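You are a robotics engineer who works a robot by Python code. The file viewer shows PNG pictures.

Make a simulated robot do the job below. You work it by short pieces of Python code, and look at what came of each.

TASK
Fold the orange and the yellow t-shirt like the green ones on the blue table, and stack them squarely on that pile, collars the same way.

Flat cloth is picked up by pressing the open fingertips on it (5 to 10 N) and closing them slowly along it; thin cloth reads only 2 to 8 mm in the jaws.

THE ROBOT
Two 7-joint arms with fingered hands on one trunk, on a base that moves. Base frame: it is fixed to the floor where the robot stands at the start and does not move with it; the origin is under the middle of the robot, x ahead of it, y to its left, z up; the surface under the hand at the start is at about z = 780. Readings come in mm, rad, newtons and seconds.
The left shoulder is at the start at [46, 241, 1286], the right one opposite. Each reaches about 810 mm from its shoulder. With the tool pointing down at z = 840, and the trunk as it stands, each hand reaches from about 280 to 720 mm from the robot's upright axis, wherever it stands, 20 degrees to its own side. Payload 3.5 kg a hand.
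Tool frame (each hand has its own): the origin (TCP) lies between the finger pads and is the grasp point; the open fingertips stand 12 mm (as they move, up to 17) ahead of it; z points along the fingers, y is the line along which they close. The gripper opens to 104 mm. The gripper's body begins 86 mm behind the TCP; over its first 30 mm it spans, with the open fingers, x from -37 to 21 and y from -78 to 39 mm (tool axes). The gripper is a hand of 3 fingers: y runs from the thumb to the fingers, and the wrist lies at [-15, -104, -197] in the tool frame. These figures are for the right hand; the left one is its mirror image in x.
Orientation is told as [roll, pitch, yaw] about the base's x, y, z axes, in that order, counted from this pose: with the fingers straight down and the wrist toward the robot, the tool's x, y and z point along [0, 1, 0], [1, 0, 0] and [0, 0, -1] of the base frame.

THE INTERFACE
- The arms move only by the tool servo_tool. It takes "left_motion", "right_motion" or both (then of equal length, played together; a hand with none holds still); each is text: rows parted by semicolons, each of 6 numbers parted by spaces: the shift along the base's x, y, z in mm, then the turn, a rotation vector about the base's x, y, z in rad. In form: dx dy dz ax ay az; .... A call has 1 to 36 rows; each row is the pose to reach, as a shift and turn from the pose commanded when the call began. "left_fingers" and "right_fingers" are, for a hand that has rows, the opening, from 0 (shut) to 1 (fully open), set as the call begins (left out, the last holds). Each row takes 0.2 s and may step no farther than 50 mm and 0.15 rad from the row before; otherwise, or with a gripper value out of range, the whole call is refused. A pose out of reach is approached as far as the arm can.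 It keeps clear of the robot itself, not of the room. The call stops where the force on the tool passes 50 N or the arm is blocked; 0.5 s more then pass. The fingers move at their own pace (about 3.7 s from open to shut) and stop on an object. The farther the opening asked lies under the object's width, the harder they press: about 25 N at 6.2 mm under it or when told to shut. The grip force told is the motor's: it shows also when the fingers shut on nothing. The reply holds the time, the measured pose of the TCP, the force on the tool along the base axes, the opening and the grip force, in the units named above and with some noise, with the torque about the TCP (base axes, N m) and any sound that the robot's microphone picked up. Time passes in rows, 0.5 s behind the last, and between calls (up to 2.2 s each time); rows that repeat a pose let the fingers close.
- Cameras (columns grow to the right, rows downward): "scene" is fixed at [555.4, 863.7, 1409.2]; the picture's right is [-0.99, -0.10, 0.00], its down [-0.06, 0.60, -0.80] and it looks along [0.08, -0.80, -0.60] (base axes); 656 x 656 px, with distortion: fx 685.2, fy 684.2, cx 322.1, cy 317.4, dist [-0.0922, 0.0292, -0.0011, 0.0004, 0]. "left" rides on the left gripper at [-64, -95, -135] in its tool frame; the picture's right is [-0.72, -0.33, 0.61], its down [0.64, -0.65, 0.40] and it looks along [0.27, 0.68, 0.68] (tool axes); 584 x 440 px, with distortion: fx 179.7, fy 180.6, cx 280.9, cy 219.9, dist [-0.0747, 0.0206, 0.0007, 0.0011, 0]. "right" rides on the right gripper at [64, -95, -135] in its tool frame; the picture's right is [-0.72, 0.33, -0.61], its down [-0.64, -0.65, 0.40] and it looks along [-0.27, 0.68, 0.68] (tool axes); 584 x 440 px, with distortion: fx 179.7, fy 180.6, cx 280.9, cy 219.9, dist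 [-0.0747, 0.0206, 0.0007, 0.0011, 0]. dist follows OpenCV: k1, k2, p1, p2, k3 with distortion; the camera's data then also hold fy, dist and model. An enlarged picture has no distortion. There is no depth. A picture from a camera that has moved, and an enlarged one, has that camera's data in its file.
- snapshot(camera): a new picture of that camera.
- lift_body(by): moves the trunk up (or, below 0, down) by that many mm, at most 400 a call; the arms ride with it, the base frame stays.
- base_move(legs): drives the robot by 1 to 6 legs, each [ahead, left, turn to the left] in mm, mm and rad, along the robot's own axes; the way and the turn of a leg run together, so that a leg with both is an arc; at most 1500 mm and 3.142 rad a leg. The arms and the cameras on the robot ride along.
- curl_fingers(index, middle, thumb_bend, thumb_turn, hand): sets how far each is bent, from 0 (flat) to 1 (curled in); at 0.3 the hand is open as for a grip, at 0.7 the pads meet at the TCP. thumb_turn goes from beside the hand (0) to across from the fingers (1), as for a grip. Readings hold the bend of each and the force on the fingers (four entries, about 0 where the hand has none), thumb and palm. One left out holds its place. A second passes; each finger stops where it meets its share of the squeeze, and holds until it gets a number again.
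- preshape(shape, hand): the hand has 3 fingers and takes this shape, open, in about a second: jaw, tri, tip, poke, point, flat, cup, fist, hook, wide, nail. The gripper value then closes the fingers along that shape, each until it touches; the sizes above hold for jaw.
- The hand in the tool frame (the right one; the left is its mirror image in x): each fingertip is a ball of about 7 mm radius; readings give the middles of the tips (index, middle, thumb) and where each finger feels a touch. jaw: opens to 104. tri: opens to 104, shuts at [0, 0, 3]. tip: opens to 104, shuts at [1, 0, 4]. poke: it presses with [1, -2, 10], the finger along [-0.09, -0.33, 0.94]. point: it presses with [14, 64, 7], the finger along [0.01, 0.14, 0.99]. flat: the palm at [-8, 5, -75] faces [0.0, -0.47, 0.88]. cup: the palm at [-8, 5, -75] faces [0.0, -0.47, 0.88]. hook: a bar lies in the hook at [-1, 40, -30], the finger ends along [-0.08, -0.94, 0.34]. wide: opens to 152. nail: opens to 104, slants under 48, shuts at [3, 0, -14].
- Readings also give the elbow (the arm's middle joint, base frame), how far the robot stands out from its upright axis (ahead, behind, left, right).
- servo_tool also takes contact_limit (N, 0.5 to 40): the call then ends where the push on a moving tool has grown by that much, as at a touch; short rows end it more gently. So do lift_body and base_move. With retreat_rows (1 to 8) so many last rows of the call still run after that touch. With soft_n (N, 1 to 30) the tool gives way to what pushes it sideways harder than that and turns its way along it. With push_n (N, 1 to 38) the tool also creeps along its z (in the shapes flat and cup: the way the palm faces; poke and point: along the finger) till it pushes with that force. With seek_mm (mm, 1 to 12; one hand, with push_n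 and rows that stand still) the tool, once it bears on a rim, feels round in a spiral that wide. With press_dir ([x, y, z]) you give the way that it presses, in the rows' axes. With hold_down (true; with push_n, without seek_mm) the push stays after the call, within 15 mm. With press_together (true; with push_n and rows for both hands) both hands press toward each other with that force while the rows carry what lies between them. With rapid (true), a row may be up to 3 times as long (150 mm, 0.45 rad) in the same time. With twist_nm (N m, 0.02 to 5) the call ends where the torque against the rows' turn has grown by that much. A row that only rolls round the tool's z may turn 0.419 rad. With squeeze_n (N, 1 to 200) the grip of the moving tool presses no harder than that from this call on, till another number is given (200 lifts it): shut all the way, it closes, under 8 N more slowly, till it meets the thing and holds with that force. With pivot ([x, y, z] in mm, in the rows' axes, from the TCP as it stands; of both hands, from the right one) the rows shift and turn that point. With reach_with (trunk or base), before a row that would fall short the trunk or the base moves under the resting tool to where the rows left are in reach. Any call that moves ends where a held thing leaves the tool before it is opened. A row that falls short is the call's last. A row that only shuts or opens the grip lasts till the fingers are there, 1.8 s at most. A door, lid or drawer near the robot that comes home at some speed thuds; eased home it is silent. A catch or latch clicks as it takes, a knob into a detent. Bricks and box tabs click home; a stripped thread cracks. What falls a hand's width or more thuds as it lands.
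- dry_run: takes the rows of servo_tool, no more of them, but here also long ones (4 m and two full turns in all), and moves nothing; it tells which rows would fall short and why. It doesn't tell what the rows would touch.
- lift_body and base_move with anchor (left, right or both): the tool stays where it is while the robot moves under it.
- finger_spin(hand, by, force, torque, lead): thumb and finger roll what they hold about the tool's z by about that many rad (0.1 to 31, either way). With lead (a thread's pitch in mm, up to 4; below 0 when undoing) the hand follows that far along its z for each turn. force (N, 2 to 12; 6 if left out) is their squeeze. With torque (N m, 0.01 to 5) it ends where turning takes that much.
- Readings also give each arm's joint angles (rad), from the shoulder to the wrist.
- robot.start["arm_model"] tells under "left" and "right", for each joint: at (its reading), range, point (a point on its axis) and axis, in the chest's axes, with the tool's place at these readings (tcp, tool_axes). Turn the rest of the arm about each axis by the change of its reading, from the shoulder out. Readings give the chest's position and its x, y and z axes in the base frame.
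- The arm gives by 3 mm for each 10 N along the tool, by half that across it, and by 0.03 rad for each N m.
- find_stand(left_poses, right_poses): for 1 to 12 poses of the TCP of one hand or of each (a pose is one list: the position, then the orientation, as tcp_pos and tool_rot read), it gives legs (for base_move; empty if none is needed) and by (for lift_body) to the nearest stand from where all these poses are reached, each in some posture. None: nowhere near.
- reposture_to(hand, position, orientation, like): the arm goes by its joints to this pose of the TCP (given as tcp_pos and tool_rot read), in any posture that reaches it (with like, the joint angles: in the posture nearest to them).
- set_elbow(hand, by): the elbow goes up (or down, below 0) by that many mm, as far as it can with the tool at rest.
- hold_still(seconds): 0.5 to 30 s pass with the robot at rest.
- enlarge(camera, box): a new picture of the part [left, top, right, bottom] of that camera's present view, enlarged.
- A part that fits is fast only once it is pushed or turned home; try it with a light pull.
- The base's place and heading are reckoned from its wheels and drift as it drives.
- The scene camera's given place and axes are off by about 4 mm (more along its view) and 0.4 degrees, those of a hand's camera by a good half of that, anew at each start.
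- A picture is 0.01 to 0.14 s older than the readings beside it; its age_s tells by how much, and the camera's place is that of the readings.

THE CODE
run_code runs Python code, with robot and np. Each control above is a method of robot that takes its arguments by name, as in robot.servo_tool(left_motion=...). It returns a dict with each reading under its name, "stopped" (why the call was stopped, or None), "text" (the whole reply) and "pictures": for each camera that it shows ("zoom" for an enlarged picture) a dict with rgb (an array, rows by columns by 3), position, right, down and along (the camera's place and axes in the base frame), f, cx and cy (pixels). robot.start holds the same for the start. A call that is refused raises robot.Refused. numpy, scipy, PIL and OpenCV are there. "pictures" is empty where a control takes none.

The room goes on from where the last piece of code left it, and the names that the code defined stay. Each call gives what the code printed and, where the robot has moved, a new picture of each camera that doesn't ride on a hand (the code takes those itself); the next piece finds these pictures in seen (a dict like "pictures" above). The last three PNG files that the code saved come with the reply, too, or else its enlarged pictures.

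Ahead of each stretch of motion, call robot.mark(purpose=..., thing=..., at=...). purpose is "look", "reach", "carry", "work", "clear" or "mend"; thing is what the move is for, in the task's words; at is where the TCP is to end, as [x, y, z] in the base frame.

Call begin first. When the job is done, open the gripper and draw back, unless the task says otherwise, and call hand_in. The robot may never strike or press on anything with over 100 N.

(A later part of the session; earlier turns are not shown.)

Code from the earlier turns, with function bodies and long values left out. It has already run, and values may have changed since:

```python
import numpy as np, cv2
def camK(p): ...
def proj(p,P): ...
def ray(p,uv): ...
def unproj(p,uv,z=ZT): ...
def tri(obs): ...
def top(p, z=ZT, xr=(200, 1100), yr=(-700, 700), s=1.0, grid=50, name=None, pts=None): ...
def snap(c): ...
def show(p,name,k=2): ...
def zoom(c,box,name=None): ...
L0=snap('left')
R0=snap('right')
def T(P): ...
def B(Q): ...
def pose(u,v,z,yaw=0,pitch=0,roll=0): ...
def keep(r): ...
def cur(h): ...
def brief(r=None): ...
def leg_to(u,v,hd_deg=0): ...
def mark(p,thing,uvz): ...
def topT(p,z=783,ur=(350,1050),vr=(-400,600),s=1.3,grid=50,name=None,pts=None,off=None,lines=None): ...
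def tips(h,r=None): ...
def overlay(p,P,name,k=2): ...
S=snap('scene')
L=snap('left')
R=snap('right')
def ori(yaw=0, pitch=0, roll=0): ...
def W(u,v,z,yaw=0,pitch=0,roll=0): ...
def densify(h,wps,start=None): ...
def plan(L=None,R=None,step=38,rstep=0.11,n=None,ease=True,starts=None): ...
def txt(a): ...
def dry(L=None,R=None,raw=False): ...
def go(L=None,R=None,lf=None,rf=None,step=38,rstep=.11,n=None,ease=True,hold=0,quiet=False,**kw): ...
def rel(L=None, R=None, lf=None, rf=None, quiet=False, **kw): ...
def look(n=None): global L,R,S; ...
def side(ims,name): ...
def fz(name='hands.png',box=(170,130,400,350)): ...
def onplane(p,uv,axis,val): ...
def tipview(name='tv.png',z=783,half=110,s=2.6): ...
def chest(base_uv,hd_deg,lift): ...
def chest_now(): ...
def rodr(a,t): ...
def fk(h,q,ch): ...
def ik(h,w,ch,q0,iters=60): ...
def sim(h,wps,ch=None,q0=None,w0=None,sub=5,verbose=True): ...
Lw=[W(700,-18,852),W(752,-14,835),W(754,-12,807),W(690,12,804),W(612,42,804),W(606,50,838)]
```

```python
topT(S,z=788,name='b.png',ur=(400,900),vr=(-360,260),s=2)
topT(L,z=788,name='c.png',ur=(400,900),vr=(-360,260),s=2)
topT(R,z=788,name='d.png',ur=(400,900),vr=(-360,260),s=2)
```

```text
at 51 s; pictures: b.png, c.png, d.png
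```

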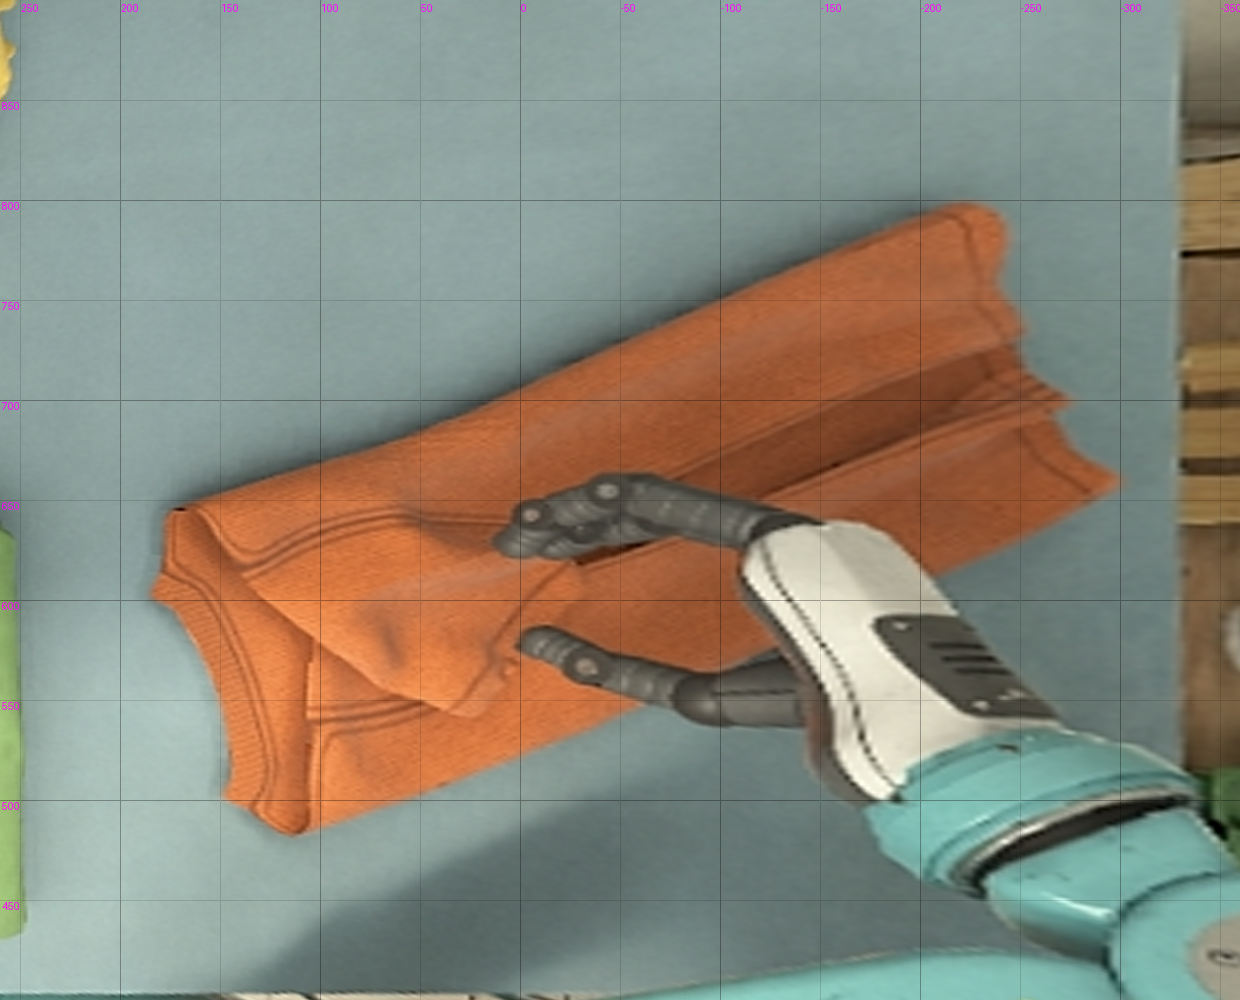

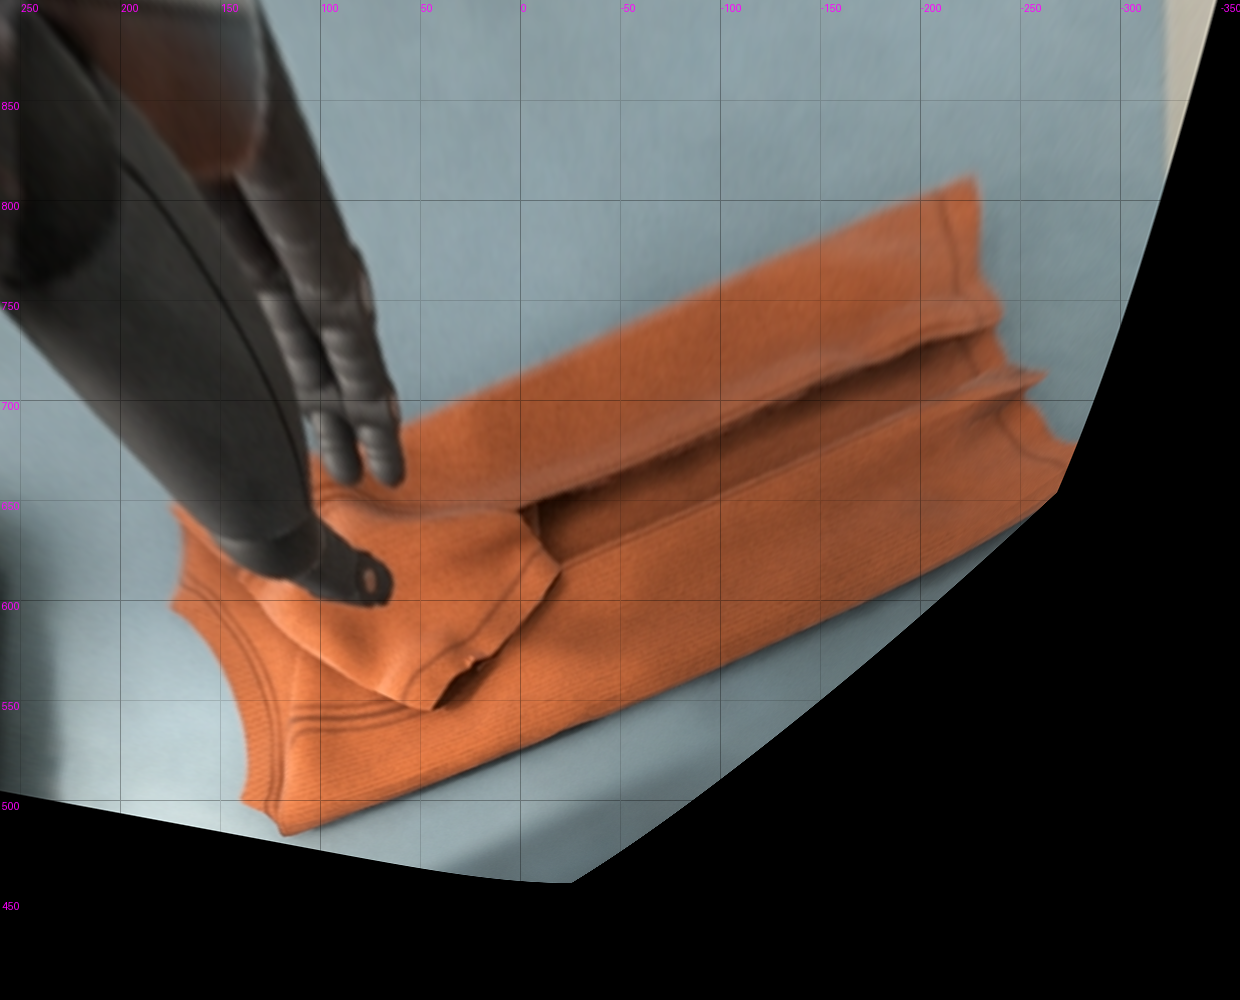

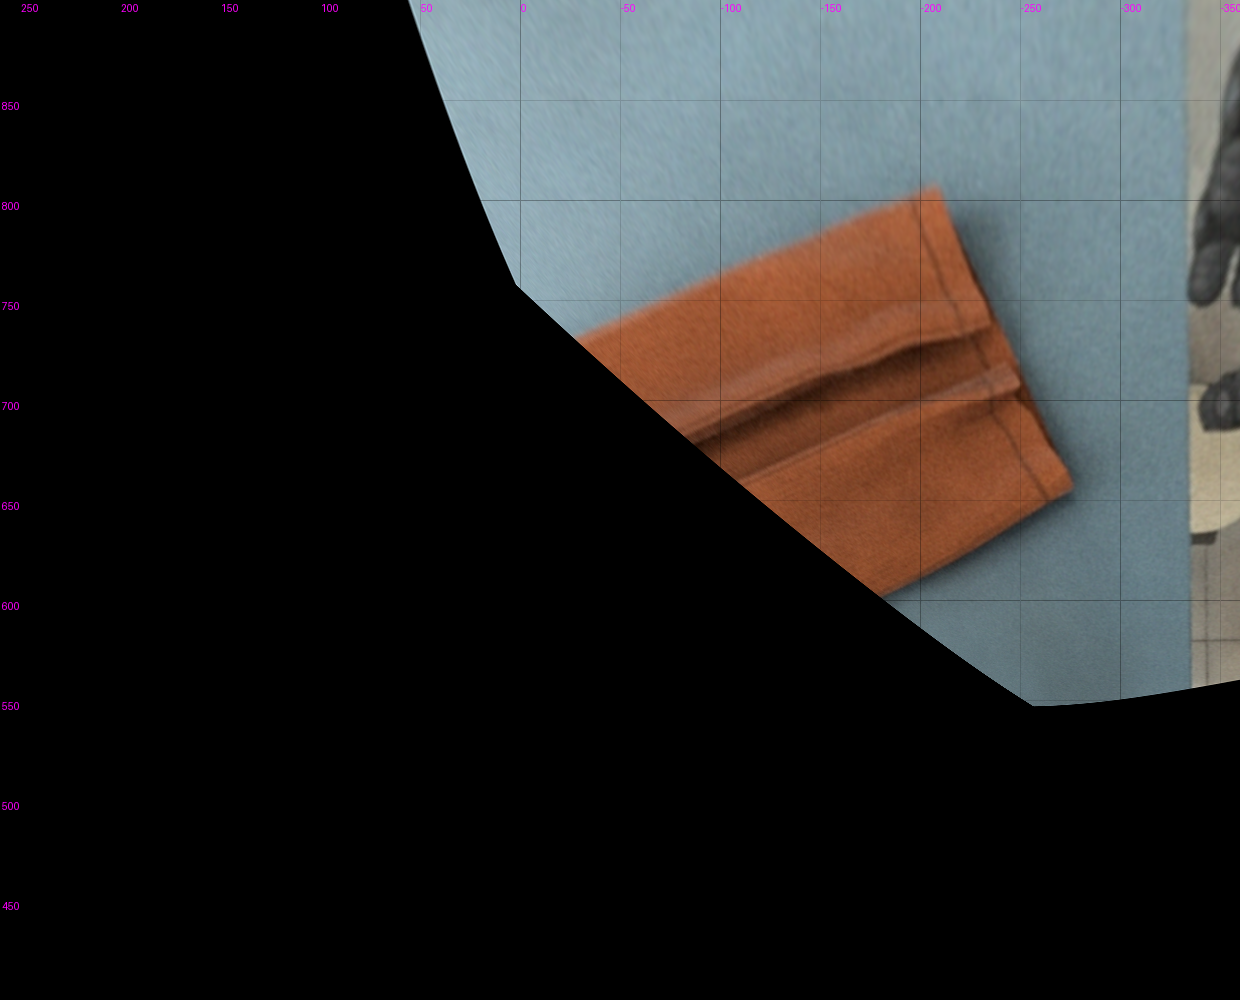

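```python
O=np.array([565,143.]);a_=np.array([.405,-.914]);b_=np.array([.914,.405])
def SW(a,b,z,yaw,pitch=0,roll=0):
    q=O+a*a_+b*b_; return W(q[0],q[1],z,yaw,pitch,roll)
for bv,lift,hd in [(-142,-140,0),(-80,-140,0),(-60,-100,0)]:
    ch=chest((197,bv),hd,lift);print('---',bv,lift,hd)
    sim('left',[SW(24,68,850,-66),SW(24,68,795,-66),SW(205,68,960,-66,0),SW(386,68,820,-66,15),SW(440,68,815,-66,0),SW(395,68,793,-66,0)],ch)
    sim('right',[SW(24,-68,850,100),SW(24,-68,793,100),SW(205,-68,960,108,-15),SW(386,-68,820,114,-30),SW(395,-68,793,24,0),SW(395,-68,793,-50,0)],ch);
```

```text
--- -142 -140 0
left [637. 149. 850.] err 0/0.00 worst 0 q [ 0.42  0.96 -0.18  1.96  1.46 -1.37 -0.69] elb [353. 342. 979.] wr [ 608.  250. 1047.]
left [637. 149. 795.] err 0/0.00 worst 0 q [ 0.34  0.9  -0.22  1.88  1.39 -1.28 -0.8 ] elb [342. 332. 960.] wr [608. 250. 992.]
left [710. -17. 960.] err 0/0.00 worst 0 q [ 1.07  0.5  -0.54  1.84  1.23 -1.64 -0.26] elb [510. 231. 992.] wr [ 681.   85. 1157.]
left [ 783. -182.  820.] err 0/0.00 worst 0 q [ 1.27 -0.12 -0.91  0.83  0.89 -1.35 -0.43] elb [ 555.   40. 1023.] wr [ 777. -131. 1038.]
left [ 805. -232.  815.] err 0/0.00 worst 0 q [ 1.22 -0.16 -0.83  0.77  0.94 -1.09 -0.55] elb [ 548.   31. 1011.] wr [ 777. -130. 1012.]
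left [ 787. -190.  793.] err 0/0.00 worst 0 q [ 1.09  0.   -0.84  1.03  0.93 -1.13 -0.5 ] elb [534.  77. 974.] wr [758. -89. 990.]
right [513.  94. 850.] err 0/0.00 worst 0 q [ 0.93 -0.33 -1.14  1.48  0.83 -1.41 -0.33] elb [ 481. -261.  949.] wr [ 546.   -7. 1047.]
right [513.  94. 793.] err 0/0.00 worst 0 q [ 0.85 -0.3  -1.19  1.39  0.8  -1.28 -0.41] elb [ 467. -269.  931.] wr [545.  -7. 990.]
right [586. -72. 960.] err 0/0.00 worst 0 q [ 1.    0.1  -0.7   1.82  1.4  -1.58 -0.59] elb [ 519. -394.  954.] wr [ 647. -212. 1123.]
right [ 659. -237.  820.] err 0/0.00 worst 0 q [ 0.83  0.35 -0.49  1.21  1.74 -1.72 -1.51] elb [ 479. -472.  930.] wr [ 750. -404.  939.]
right [ 663. -246.  793.] err 0/0.00 worst 0 q [ 0.46  0.36 -0.58  2.11  0.3  -1.48  0.33] elb [ 386. -475.  874.] wr [ 574. -302.  990.]
right [ 663. -246.  793.] err 0/0.00 worst 0 q [ 0.37 -0.25 -0.51  1.85 -0.81 -1.89  1.05] elb [ 363. -293.  866.] wr [ 584. -175.  990.]
--- -80 -140 0
left [637. 149. 850.] err 0/0.00 worst 0 q [ 0.51  0.83 -0.3   2.05  1.3  -1.4  -0.52] elb [377. 378. 955.] wr [ 608.  250. 1047.]
left [637. 149. 795.] err 0/0.00 worst 0 q [ 0.41  0.8  -0.33  1.97  1.23 -1.3  -0.62] elb [361. 370. 939.] wr [608. 250. 992.]
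left [710. -17. 960.] err 0/0.00 worst 0 q [ 1.1   0.34 -0.6   1.81  1.1  -1.65 -0.18] elb [528. 245. 987.] wr [ 681.   85. 1157.]
left [ 783. -182.  820.] err 0/0.00 worst 0 q [ 1.48 -0.38 -1.26  0.31  1.29 -1.12 -0.52] elb [ 547.   23. 1082.] wr [ 777. -130. 1038.]
left [ 805. -232.  815.] err 3/0.01 worst 3 q [ 1.49 -0.38 -1.56  0.28  1.78 -0.8  -0.66] elb [ 544.   22. 1074.] wr [ 772. -128. 1013.]
left [ 787. -190.  793.] err 0/0.00 worst 0 q [ 1.48 -0.09 -1.68  0.79  1.67 -0.7  -0.37] elb [ 570.  105. 1062.] wr [758. -89. 990.]
right [513.  94. 850.] err 0/0.00 worst 0 q [ 0.88 -0.15 -1.1   1.73  0.86 -1.49 -0.31] elb [ 483. -251.  926.] wr [ 545.   -7. 1047.]
right [513.  94. 793.] err 0/0.00 worst 0 q [ 0.8  -0.11 -1.16  1.65  0.82 -1.36 -0.4 ] elb [ 466. -263.  909.] wr [545.  -7. 990.]
right [586. -72. 960.] err 0/0.00 worst 0 q [ 0.96  0.27 -0.63  1.92  1.53 -1.61 -0.62] elb [ 509. -384.  952.] wr [ 647. -212. 1123.]
right [ 659. -237.  820.] err 0/0.00 worst 0 q [ 0.83  0.45 -0.46  1.17  1.8  -1.81 -1.59] elb [ 472. -441.  940.] wr [ 750. -404.  939.]
right [ 663. -246.  793.] err 0/0.00 worst 0 q [ 0.41  0.55 -0.48  2.14  0.46 -1.39  0.3 ] elb [ 369. -467.  893.] wr [ 574. -302.  990.]
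right [ 663. -246.  793.] err 0/0.00 worst 0 q [ 0.35 -0.12 -0.42  1.98 -0.7  -1.89  0.97] elb [ 359. -273.  855.] wr [ 584. -175.  990.]
--- -60 -100 0
left [637. 149. 850.] err 0/0.00 worst 0 q [ 0.49  0.78 -0.43  1.96  1.22 -1.3  -0.55] elb [371. 385. 985.] wr [ 608.  250. 1047.]
left [637. 149. 795.] err 0/0.00 worst 0 q [ 0.42  0.74 -0.47  1.85  1.17 -1.2  -0.66] elb [359. 375. 970.] wr [608. 250. 992.]
left [710. -17. 960.] err 0/0.00 worst 0 q [ 1.01  0.3  -0.66  1.72  1.03 -1.56 -0.24] elb [ 510.  252. 1013.] wr [ 681.   85. 1157.]
left [ 783. -182.  820.] err 30/0.07 worst 30 q [ 1.26 -0.26 -1.12  0.64  0.98 -1.1  -0.36] elb [ 533.   77. 1073.] wr [ 739. -109. 1043.]
left [ 805. -232.  815.] err 37/0.07 worst 37 q [ 1.21 -0.26 -1.09  0.64  1.04 -0.83 -0.43] elb [ 526.   78. 1058.] wr [ 732. -107. 1018.]
left [ 787. -190.  793.] err 6/0.01 worst 33 q [ 1.33 -0.37 -1.53  0.22  1.78 -0.73 -0.79] elb [ 522.   45. 1084.] wr [752. -86. 991.]
right [513.  94. 850.] err 0/0.00 worst 0 q [ 0.8  -0.05 -1.13  1.71  0.88 -1.39 -0.39] elb [ 464. -259.  956.] wr [ 545.   -7. 1047.]
right [513.  94. 793.] err 0/0.00 worst 0 q [ 0.73 -0.03 -1.17  1.59  0.85 -1.26 -0.49] elb [ 447. -264.  942.] wr [545.  -7. 990.]
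right [586. -72. 960.] err 0/0.00 worst 0 q [ 0.89  0.38 -0.7   1.87  1.57 -1.51 -0.76] elb [ 483. -395.  991.] wr [ 647. -212. 1123.]
right [ 659. -237.  820.] err 0/0.00 worst 0 q [ 0.88  0.45 -0.59  0.89  1.82 -1.8  -1.81] elb [ 476. -417.  995.] wr [ 750. -404.  939.]
right [ 663. -246.  793.] err 0/0.00 worst 0 q [ 0.38  0.64 -0.55  2.01  0.5  -1.19  0.31] elb [ 353. -469.  947.] wr [ 574. -302.  990.]
right [ 663. -246.  793.] err 0/0.00 worst 0 q [ 0.37  0.11 -0.53  1.88 -0.44 -1.86  1.22] elb [ 363. -319.  897.] wr [ 584. -175.  990.]
at 51 s; pictures: none, as the robot has not moved
```

```python
Lw=[W(630,120,868,-30),SW(24,68,850,-62),SW(24,68,822,-66)]
Rw=[W(610,-130,885,55),SW(40,-72,860,100),SW(24,-68,822,106)]
dry(Lw+[SW(24,68,792,-66),SW(205,68,960,-66,0),SW(386,68,820,-66,15)],Rw+[SW(24,-68,792,106),SW(205,-68,960,108,-15),SW(386,-68,820,114,-30)])
mark('reach','orange t-shirt, shoulders',[637,149,795])
r=go(Lw,Rw,lf=.36,rf=.36,rstep=.12)
look();tipview(z=790);zoom('scene',(280,300,480,460),'z1.png');
```

```text
every row is in reach
t 55.1 stopped: None
  left uvz [637.  147.9 821.5] rpy [ -0.1  -0.1 -65.9] F [0.6, 0.1, -0.2] w 35.7 gf 0.2 ff [0.0, 0.1, 0.0, 0.0, 0.1, 0.0] elb [347. 318. 945.]
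     q [0.375, 0.819, -0.119, 1.911, 1.347, -1.438, -0.763] tips [[-6.5, 26.8, 4.0], [10.7, 26.1, 4.6], [-0.4, -25.6, 3.2]]
  right uvz [512.3  93.6 822.4] rpy [-1.000e-01 -1.000e-01  1.061e+02] F [-0.2, 0.0, 0.1] w 36.4 gf 0.0 ff [0.0, 0.1, 0.0, 0.0, 0.1, 0.1] elb [ 536. -282. 1010.]
     q [1.258, -0.232, -1.504, 1.391, 1.246, -1.028, -0.304] tips [[5.5, 26.1, 4.3], [-11.6, 26.0, 4.3], [-0.3, -26.1, 2.8]]
  base uv [ 199.  -142.4] hdg 0.41 chest [ 262. -141. 1148.] pitch 10.3 travel [-242.0, 512.0]
  > left joints allow a turn about the tool's z of: [2.793, -1.222]
  > right joints allow a turn about the tool's z of: [1.396, -0.524]
at 55 s; pictures: scene, tv.png, z1.png
```

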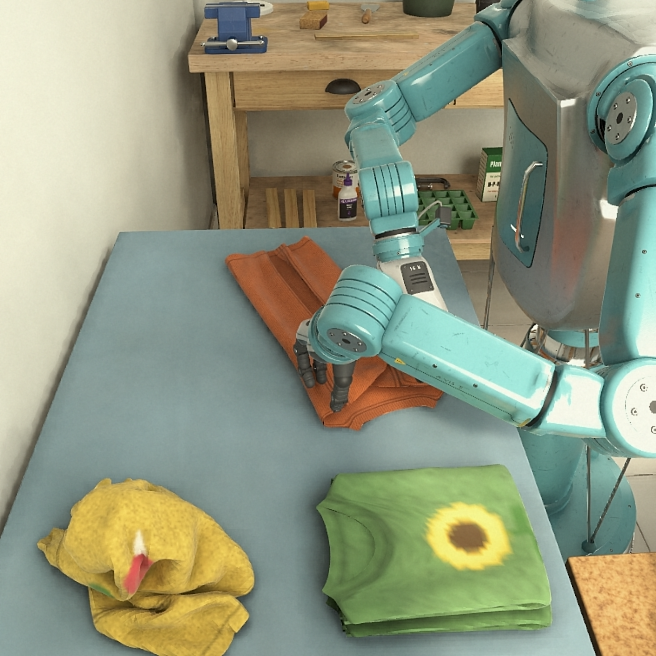

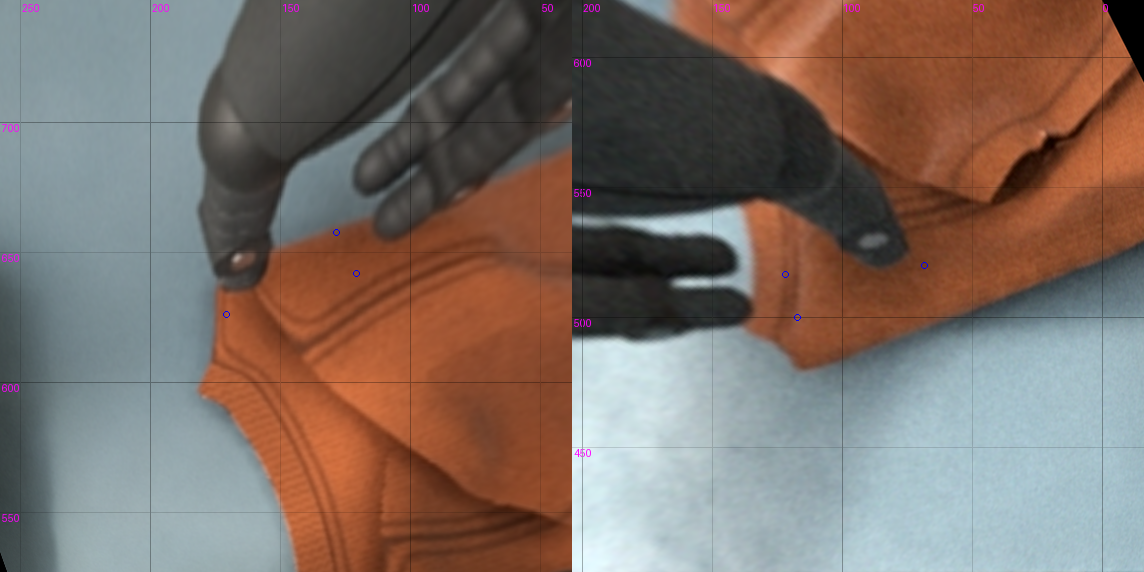

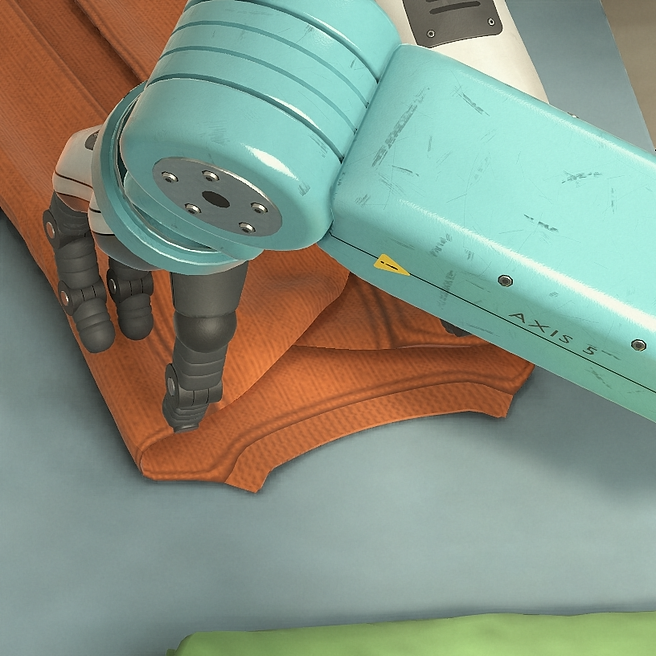

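```python
def press(dL,dR,n=7,k=4):
    f=lambda d:None if d is None else [[d[0]*s,d[1]*s,d[2]*s] for s in (.35,.7,.92)]+[list(d)]*k
    r=rel(f(dL),f(dR),push_n=n,quiet=True)
    print('pressed',r['left_contact_force'],r['right_contact_force'],T(r['left_tcp_pos']).round(1),T(r['right_tcp_pos']).round(1),r['stopped'])
def pinch(dL,dR,n=7,rows=9,rate=4.2):
    def f(d):
        if d is None: return None
        d=np.array([d[0],d[1],0.]);m=np.linalg.norm(d)
        return [d*min(1,rate*(i+1)/max(m,1e-6)) for i in range(rows)]
    return rel(f(dL),f(dR),lf=None if dL is None else 0,rf=None if dR is None else 0,push_n=n)
press([-3,-1,-23],[0,0,-24])
r=pinch(a_*17,a_*17)
fz();zoom('scene',(280,300,480,460),'z1.png');
```

```text
pressed [1.0, 0.8, 6.5] [0.1, -1.0, 7.4] [635.2 146.6 794.2] [511.6  93.9 794.6] None
t 59.3 stopped: None
  left uvz [640.8 130.7 794.9] rpy [  0.   -0.2 -65.9] F [0.0, -0.5, 6.1] w 0.0 gf 25.2 ff [0.0, 0.1, 0.0, 0.1, 0.0, 0.1] elb [348. 306. 933.]
     q [0.37, 0.768, -0.178, 1.88, 1.283, -1.388, -0.778] tips [[-5.9, 4.0, 4.1], [10.5, 4.4, 3.5], [0.2, -9.8, 3.0]]
  right uvz [518.7  78.7 795.8] rpy [ -0.2  -0.2 106.1] F [-0.1, 0.2, 6.8] w 0.0 gf 24.4 ff [0.0, 0.1, 0.1, 0.0, 0.0, 0.1] elb [ 533. -296.  996.]
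     q [1.211, -0.183, -1.522, 1.391, 1.23, -0.995, -0.354] tips [[6.6, 6.2, 4.7], [-10.1, 3.6, 3.0], [1.2, -11.0, 4.0]]
  base uv [ 199.  -142.4] hdg 0.41 chest [ 261. -141. 1148.] pitch 10.3 travel [-242.0, 512.0]
  > left joints allow a turn about the tool's z of: [2.793, -1.222]
  > right joints allow a turn about the tool's z of: [1.396, -0.524]
at 60 s; pictures: scene, hands.png, z1.png
```

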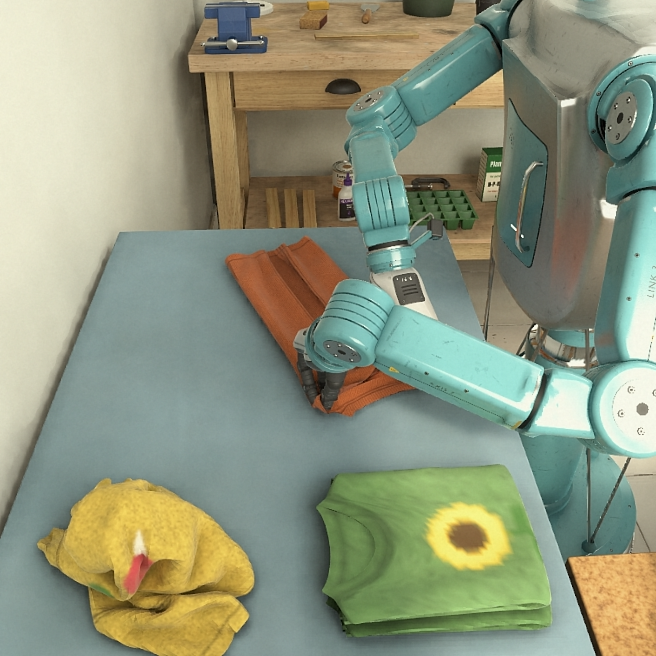

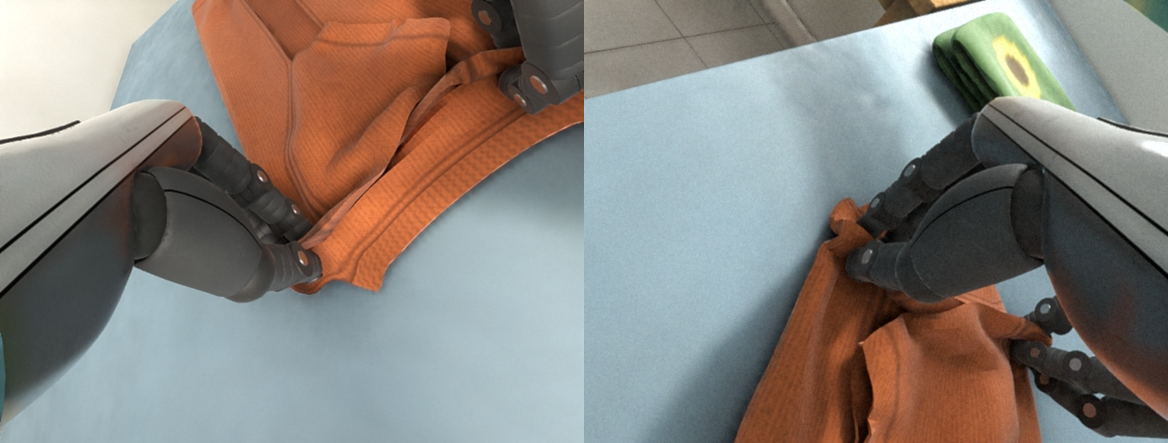

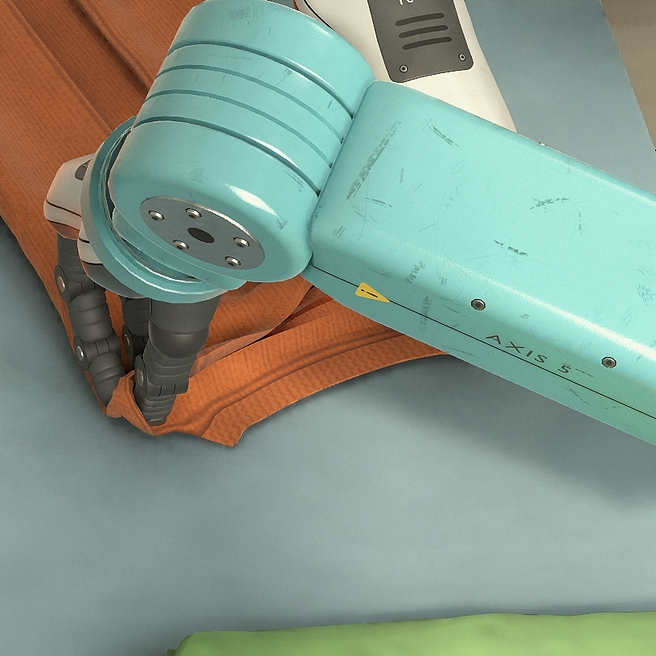

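```python
mark('work','orange t-shirt, fold in half',[776,-166,826])
path=[(48,822,0),(100,885,.15),(205,940,.5),(310,895,.85),(368,828,1)]
Lw=[SW(a,65,z,-66,17*k) for a,z,k in path]
Rw=[SW(a,-68,z,106+8*k,-30*k) for a,z,k in path]
dry(Lw,Rw)
r=go(Lw,Rw,step=27)
look();zoom('scene',(200,190,420,410),'z1.png');fz();topT(S,z=795,name='b.png',ur=(450,900),vr=(-360,160),s=2)
```

```text
every row is in reach
t 64.5 stopped: None
  left uvz [ 773.3 -166.3  825.3] rpy [ -0.2  17.1 -66.1] F [-0.2, -0.3, -0.1] w 0.0 gf 24.9 ff [0.0, 0.0, 0.0, 0.1, 0.0, 0.1] elb [ 557.   59. 1030.]
     q [1.311, -0.061, -1.026, 0.895, 1.002, -1.367, -0.375] tips [[-5.9, 4.0, 4.1], [7.1, 2.9, 3.6], [0.2, -9.8, 3.0]]
  right uvz [ 652.6 -222.   824.7] rpy [  0.2 -29.5 113.9] F [-0.1, 0.1, 0.6] w 0.0 gf 24.6 ff [0.0, 0.0, 0.1, 0.0, 0.0, 0.1] elb [ 498. -518.  981.]
     q [1.042, 0.557, -1.031, 1.269, 2.149, -1.398, -1.573] tips [[6.9, 6.4, 4.9], [-9.6, 3.2, 5.2], [1.1, -9.7, 3.7]]
  base uv [ 199.  -142.4] hdg 0.41 chest [ 262. -141. 1148.] pitch 10.3 travel [-242.0, 512.0]
  > left joints allow a turn about the tool's z of: [0.349, -1.571]
  > right joints allow a turn about the tool's z of: [1.047, -1.745]
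at 65 s; pictures: scene, z1.png, hands.png, b.png
```

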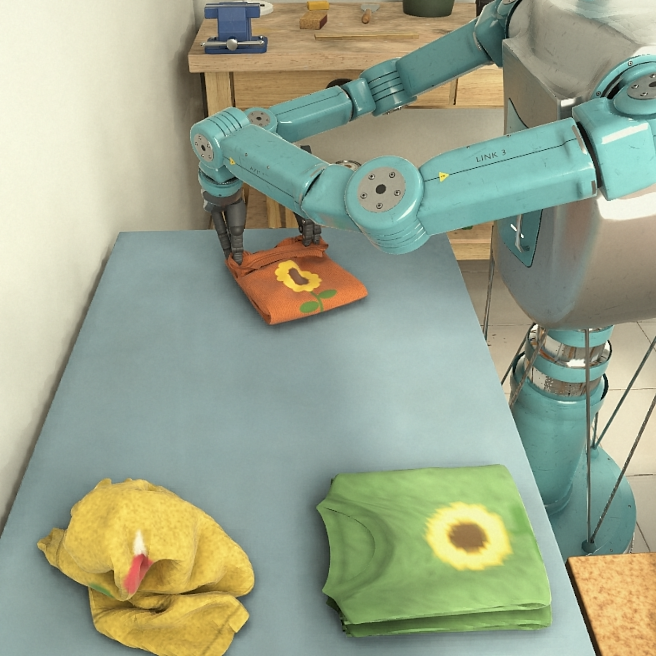

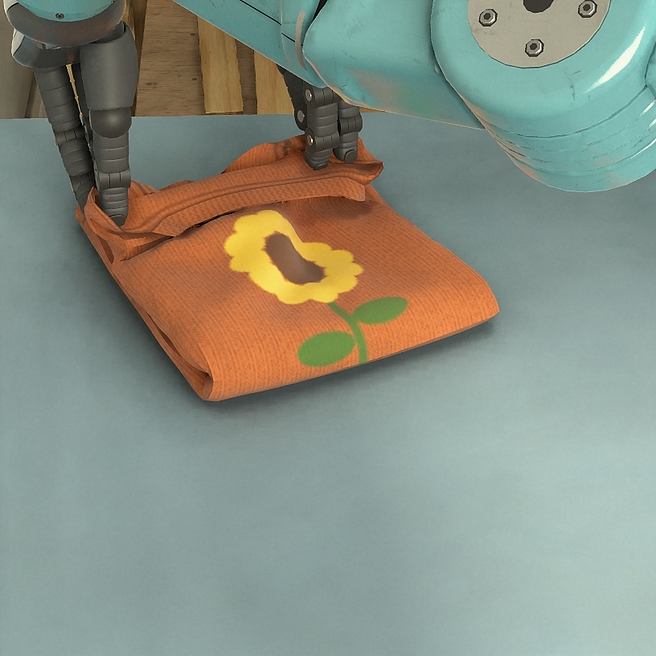

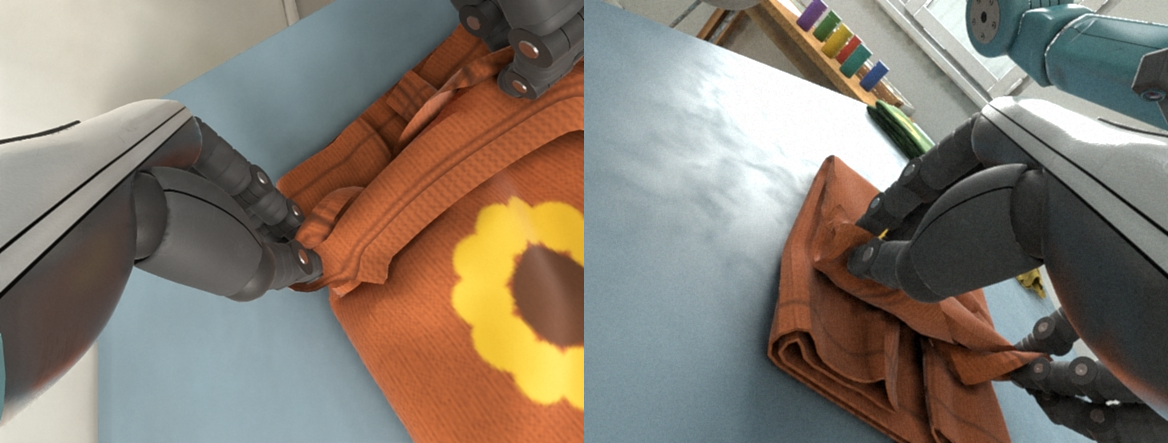

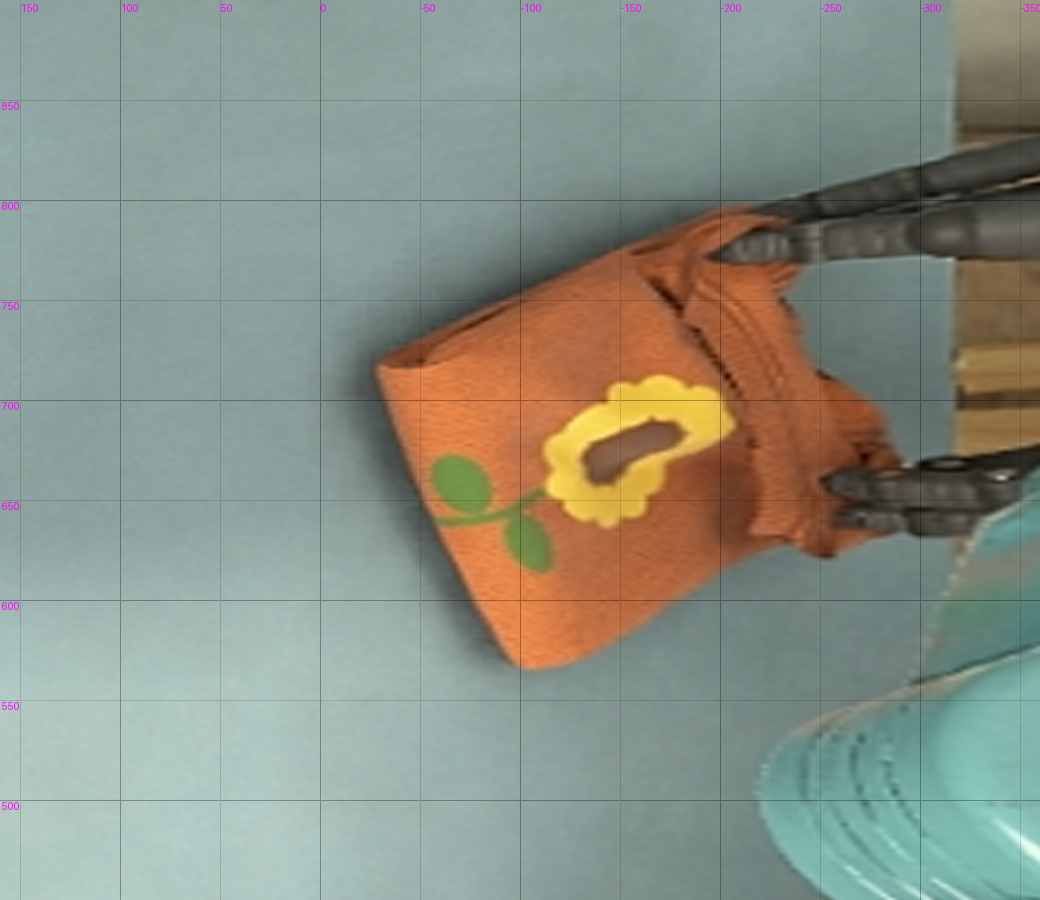

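```python
mark('clear','orange t-shirt',[778,-178,820])
def A(a,z=0,b=0): return [a*a_[0]+b*b_[0],a*a_[1]+b*b_[1],z]
r=rel([A(-3,-3),A(-6,-6)],[A(-3,-3),A(-6,-6)],quiet=True)
rows=[A(min(3.2*(i+1),19)) for i in range(7)]
r=rel(rows,rows,lf=.36,rf=.36)
look();zoom('scene',(215,210,375,340),'z1.png');fz();
```

```text
t 67.2 stopped: None
  left uvz [ 779.2 -177.8  818.9] rpy [ -0.3  17.2 -66.1] F [0.3, -0.2, -0.2] w 39.3 gf 0.0 ff [0.1, 0.1, 0.1, 0.1, 0.0, 0.0] elb [ 566.   50. 1058.]
     q [1.428, -0.082, -1.29, 0.771, 1.257, -1.222, -0.368] tips [[-6.3, 25.9, 4.2], [10.9, 25.2, 3.9], [0.0, -26.9, 2.9]]
  right uvz [ 657.4 -233.4  818.5] rpy [  0.2 -29.5 113.8] F [-0.7, 0.1, 0.6] w 39.3 gf 0.1 ff [0.0, 0.0, 0.0, 0.0, 0.1, 0.1] elb [ 498. -518.  981.]
     q [1.042, 0.557, -1.025, 1.22, 2.152, -1.428, -1.611] tips [[5.2, 26.3, 3.7], [-10.8, 26.2, 4.4], [0.9, -27.1, 2.9]]
  base uv [ 199.  -142.4] hdg 0.41 chest [ 262. -141. 1148.] pitch 10.3 travel [-242.0, 512.0]
  > left joints allow a turn about the tool's z of: [0.175, -1.571]
  > right joints allow a turn about the tool's z of: [1.047, -1.571]
at 68 s; pictures: scene, z1.png, hands.png
```

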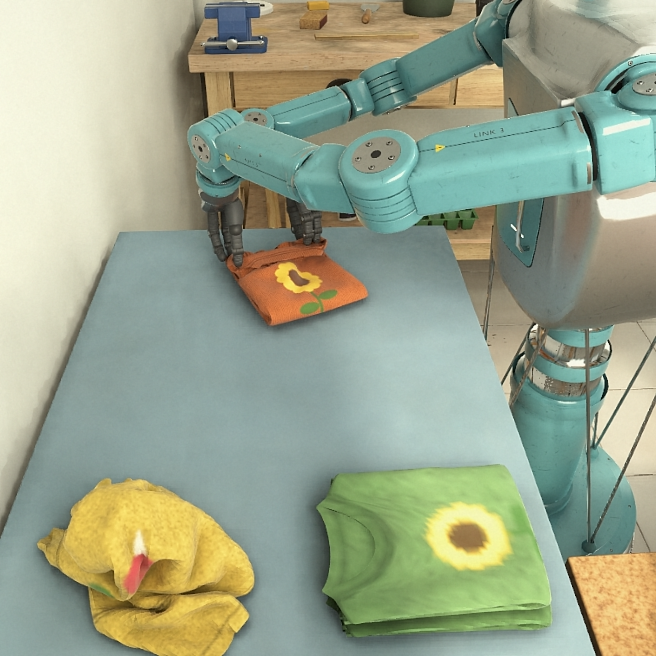

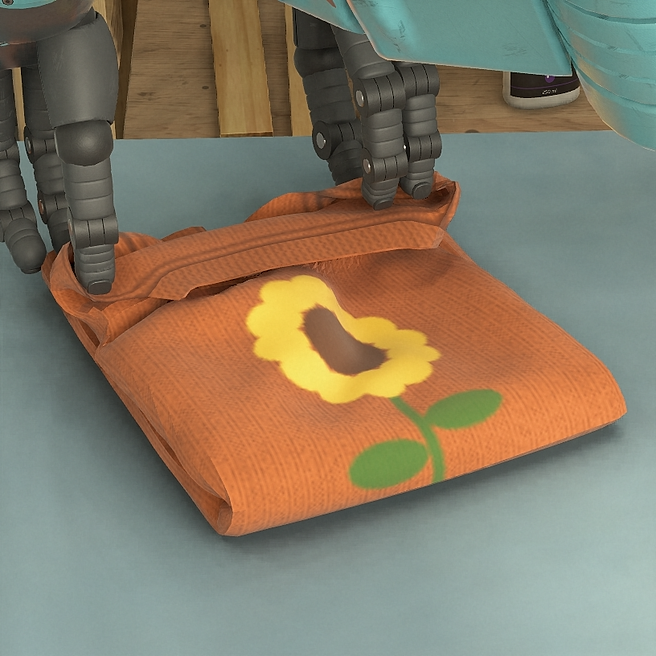

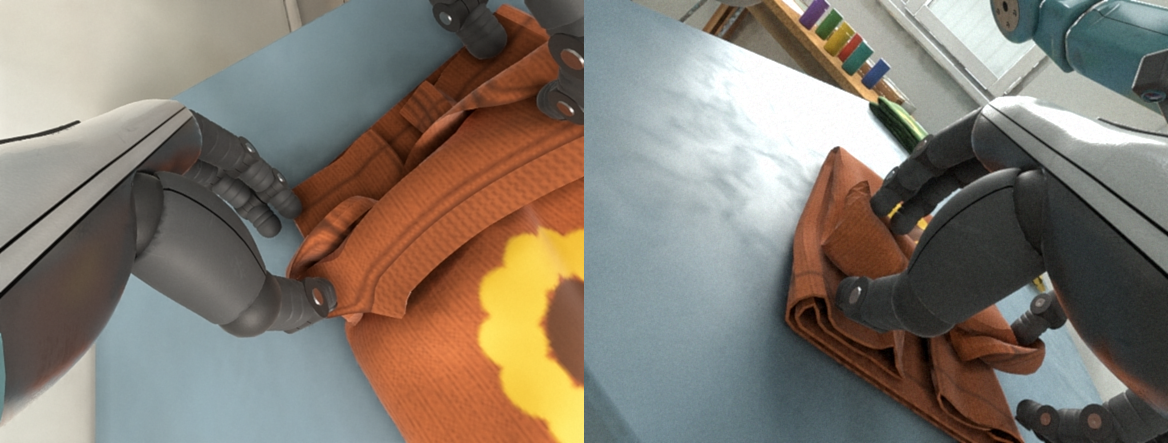

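```python
mark('work','orange t-shirt, lay the collar flat',[806,-240,816])
path=[(400,819,.6),(425,816,.15),(449,815,0),(452,846,0)]
Lw=[SW(a,63,z,-66,17*k) for a,z,k in path]
Rw=[SW(a,-66,z,114-6*(1-k),-30*k) for a,z,k in path]
dry(Lw,Rw)
r=go(Lw,Rw,step=14)
look();zoom('scene',(215,210,375,340),'z1.png');fz();topT(S,z=800,name='b.png',ur=(450,900),vr=(-360,160),s=2)
```

```text
every row is in reach
t 70.8 stopped: None
  left uvz [ 805.5 -244.2  846.4] rpy [  0.1   0.1 -66. ] F [0.1, 0.2, -0.2] w 39.3 gf 0.0 ff [0.0, 0.0, 0.1, 0.1, 0.1, 0.0] elb [ 569.   42. 1075.]
     q [1.501, -0.105, -1.443, 0.735, 1.538, -0.885, -0.421] tips [[-6.3, 25.9, 4.2], [10.9, 25.2, 3.9], [0.0, -26.9, 2.9]]
  right uvz [ 688.3 -296.6  846.6] rpy [ 1.000e-01 -4.000e-01  1.081e+02] F [-0.3, 0.1, -0.2] w 39.3 gf 0.1 ff [0.0, 0.0, 0.0, 0.0, 0.0, 0.0] elb [ 508. -554. 1038.]
     q [1.258, 0.703, -1.148, 1.499, 1.805, -1.381, -1.215] tips [[5.2, 26.3, 3.7], [-10.8, 26.2, 4.4], [0.9, -27.1, 2.9]]
  base uv [ 199.  -142.4] hdg 0.41 chest [ 262. -141. 1148.] pitch 10.3 travel [-242.0, 512.0]
  > left joints allow a turn about the tool's z of: [0.175, -1.222]
  > right joints allow a turn about the tool's z of: [3.316, -1.745]
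at 71 s; pictures: scene, z1.png, hands.png, b.png
```

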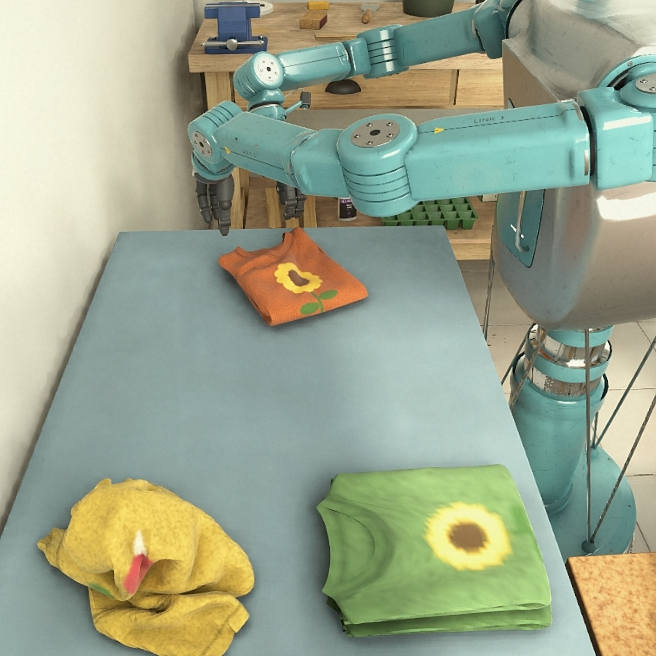

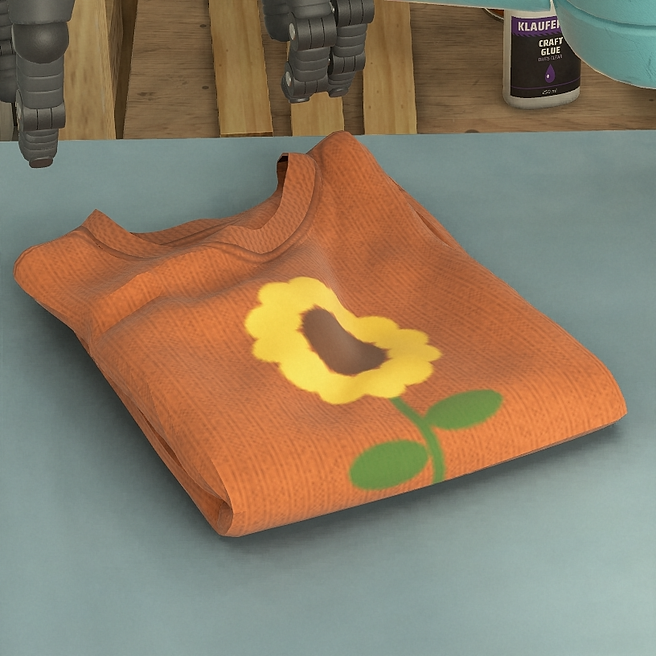

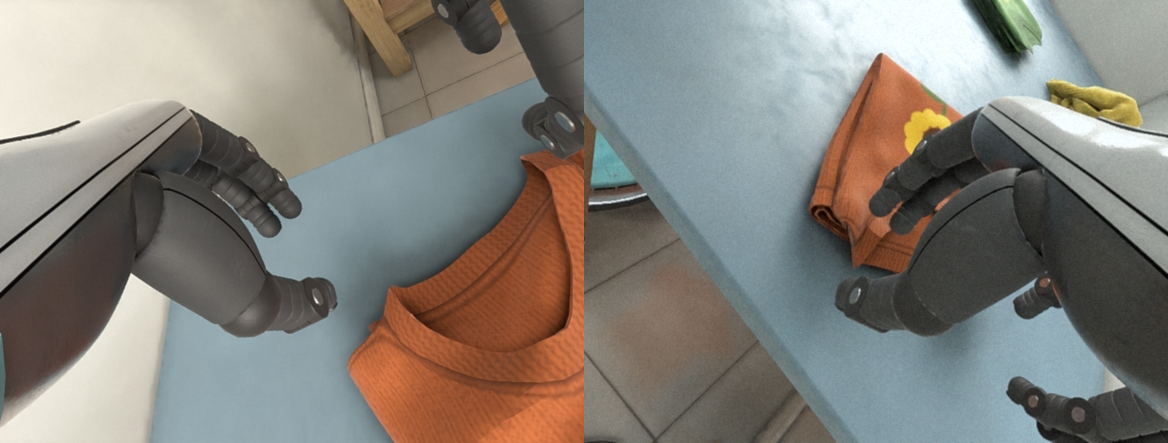

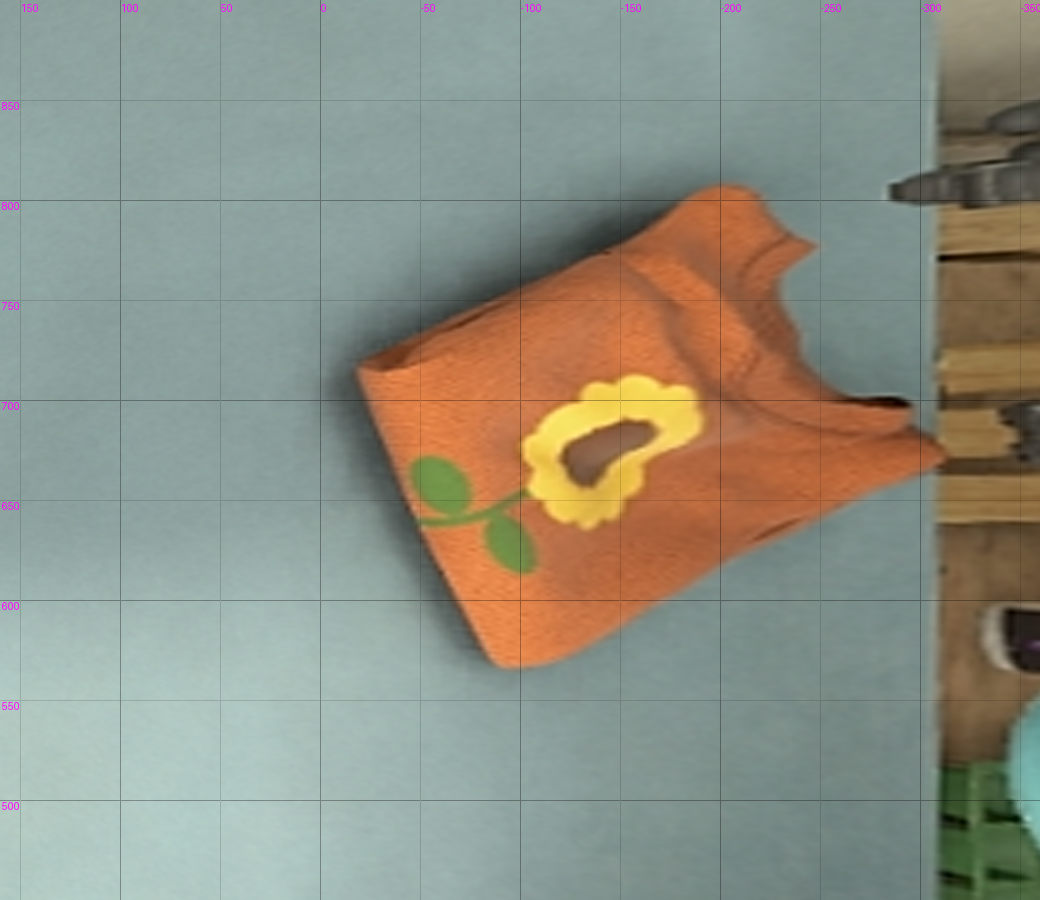

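```python
Zs=zoom('scene',(215,210,375,340));Zr=zoom('right',(235,140,365,290),'z2.png');Zl=zoom('left',(320,180,500,400),'z3.png')
topT(R,z=790,name='c.png',ur=(500,900),vr=(-360,40),s=2.2)
```

```text
at 71 s; pictures: z2.png, z3.png, c.png
```

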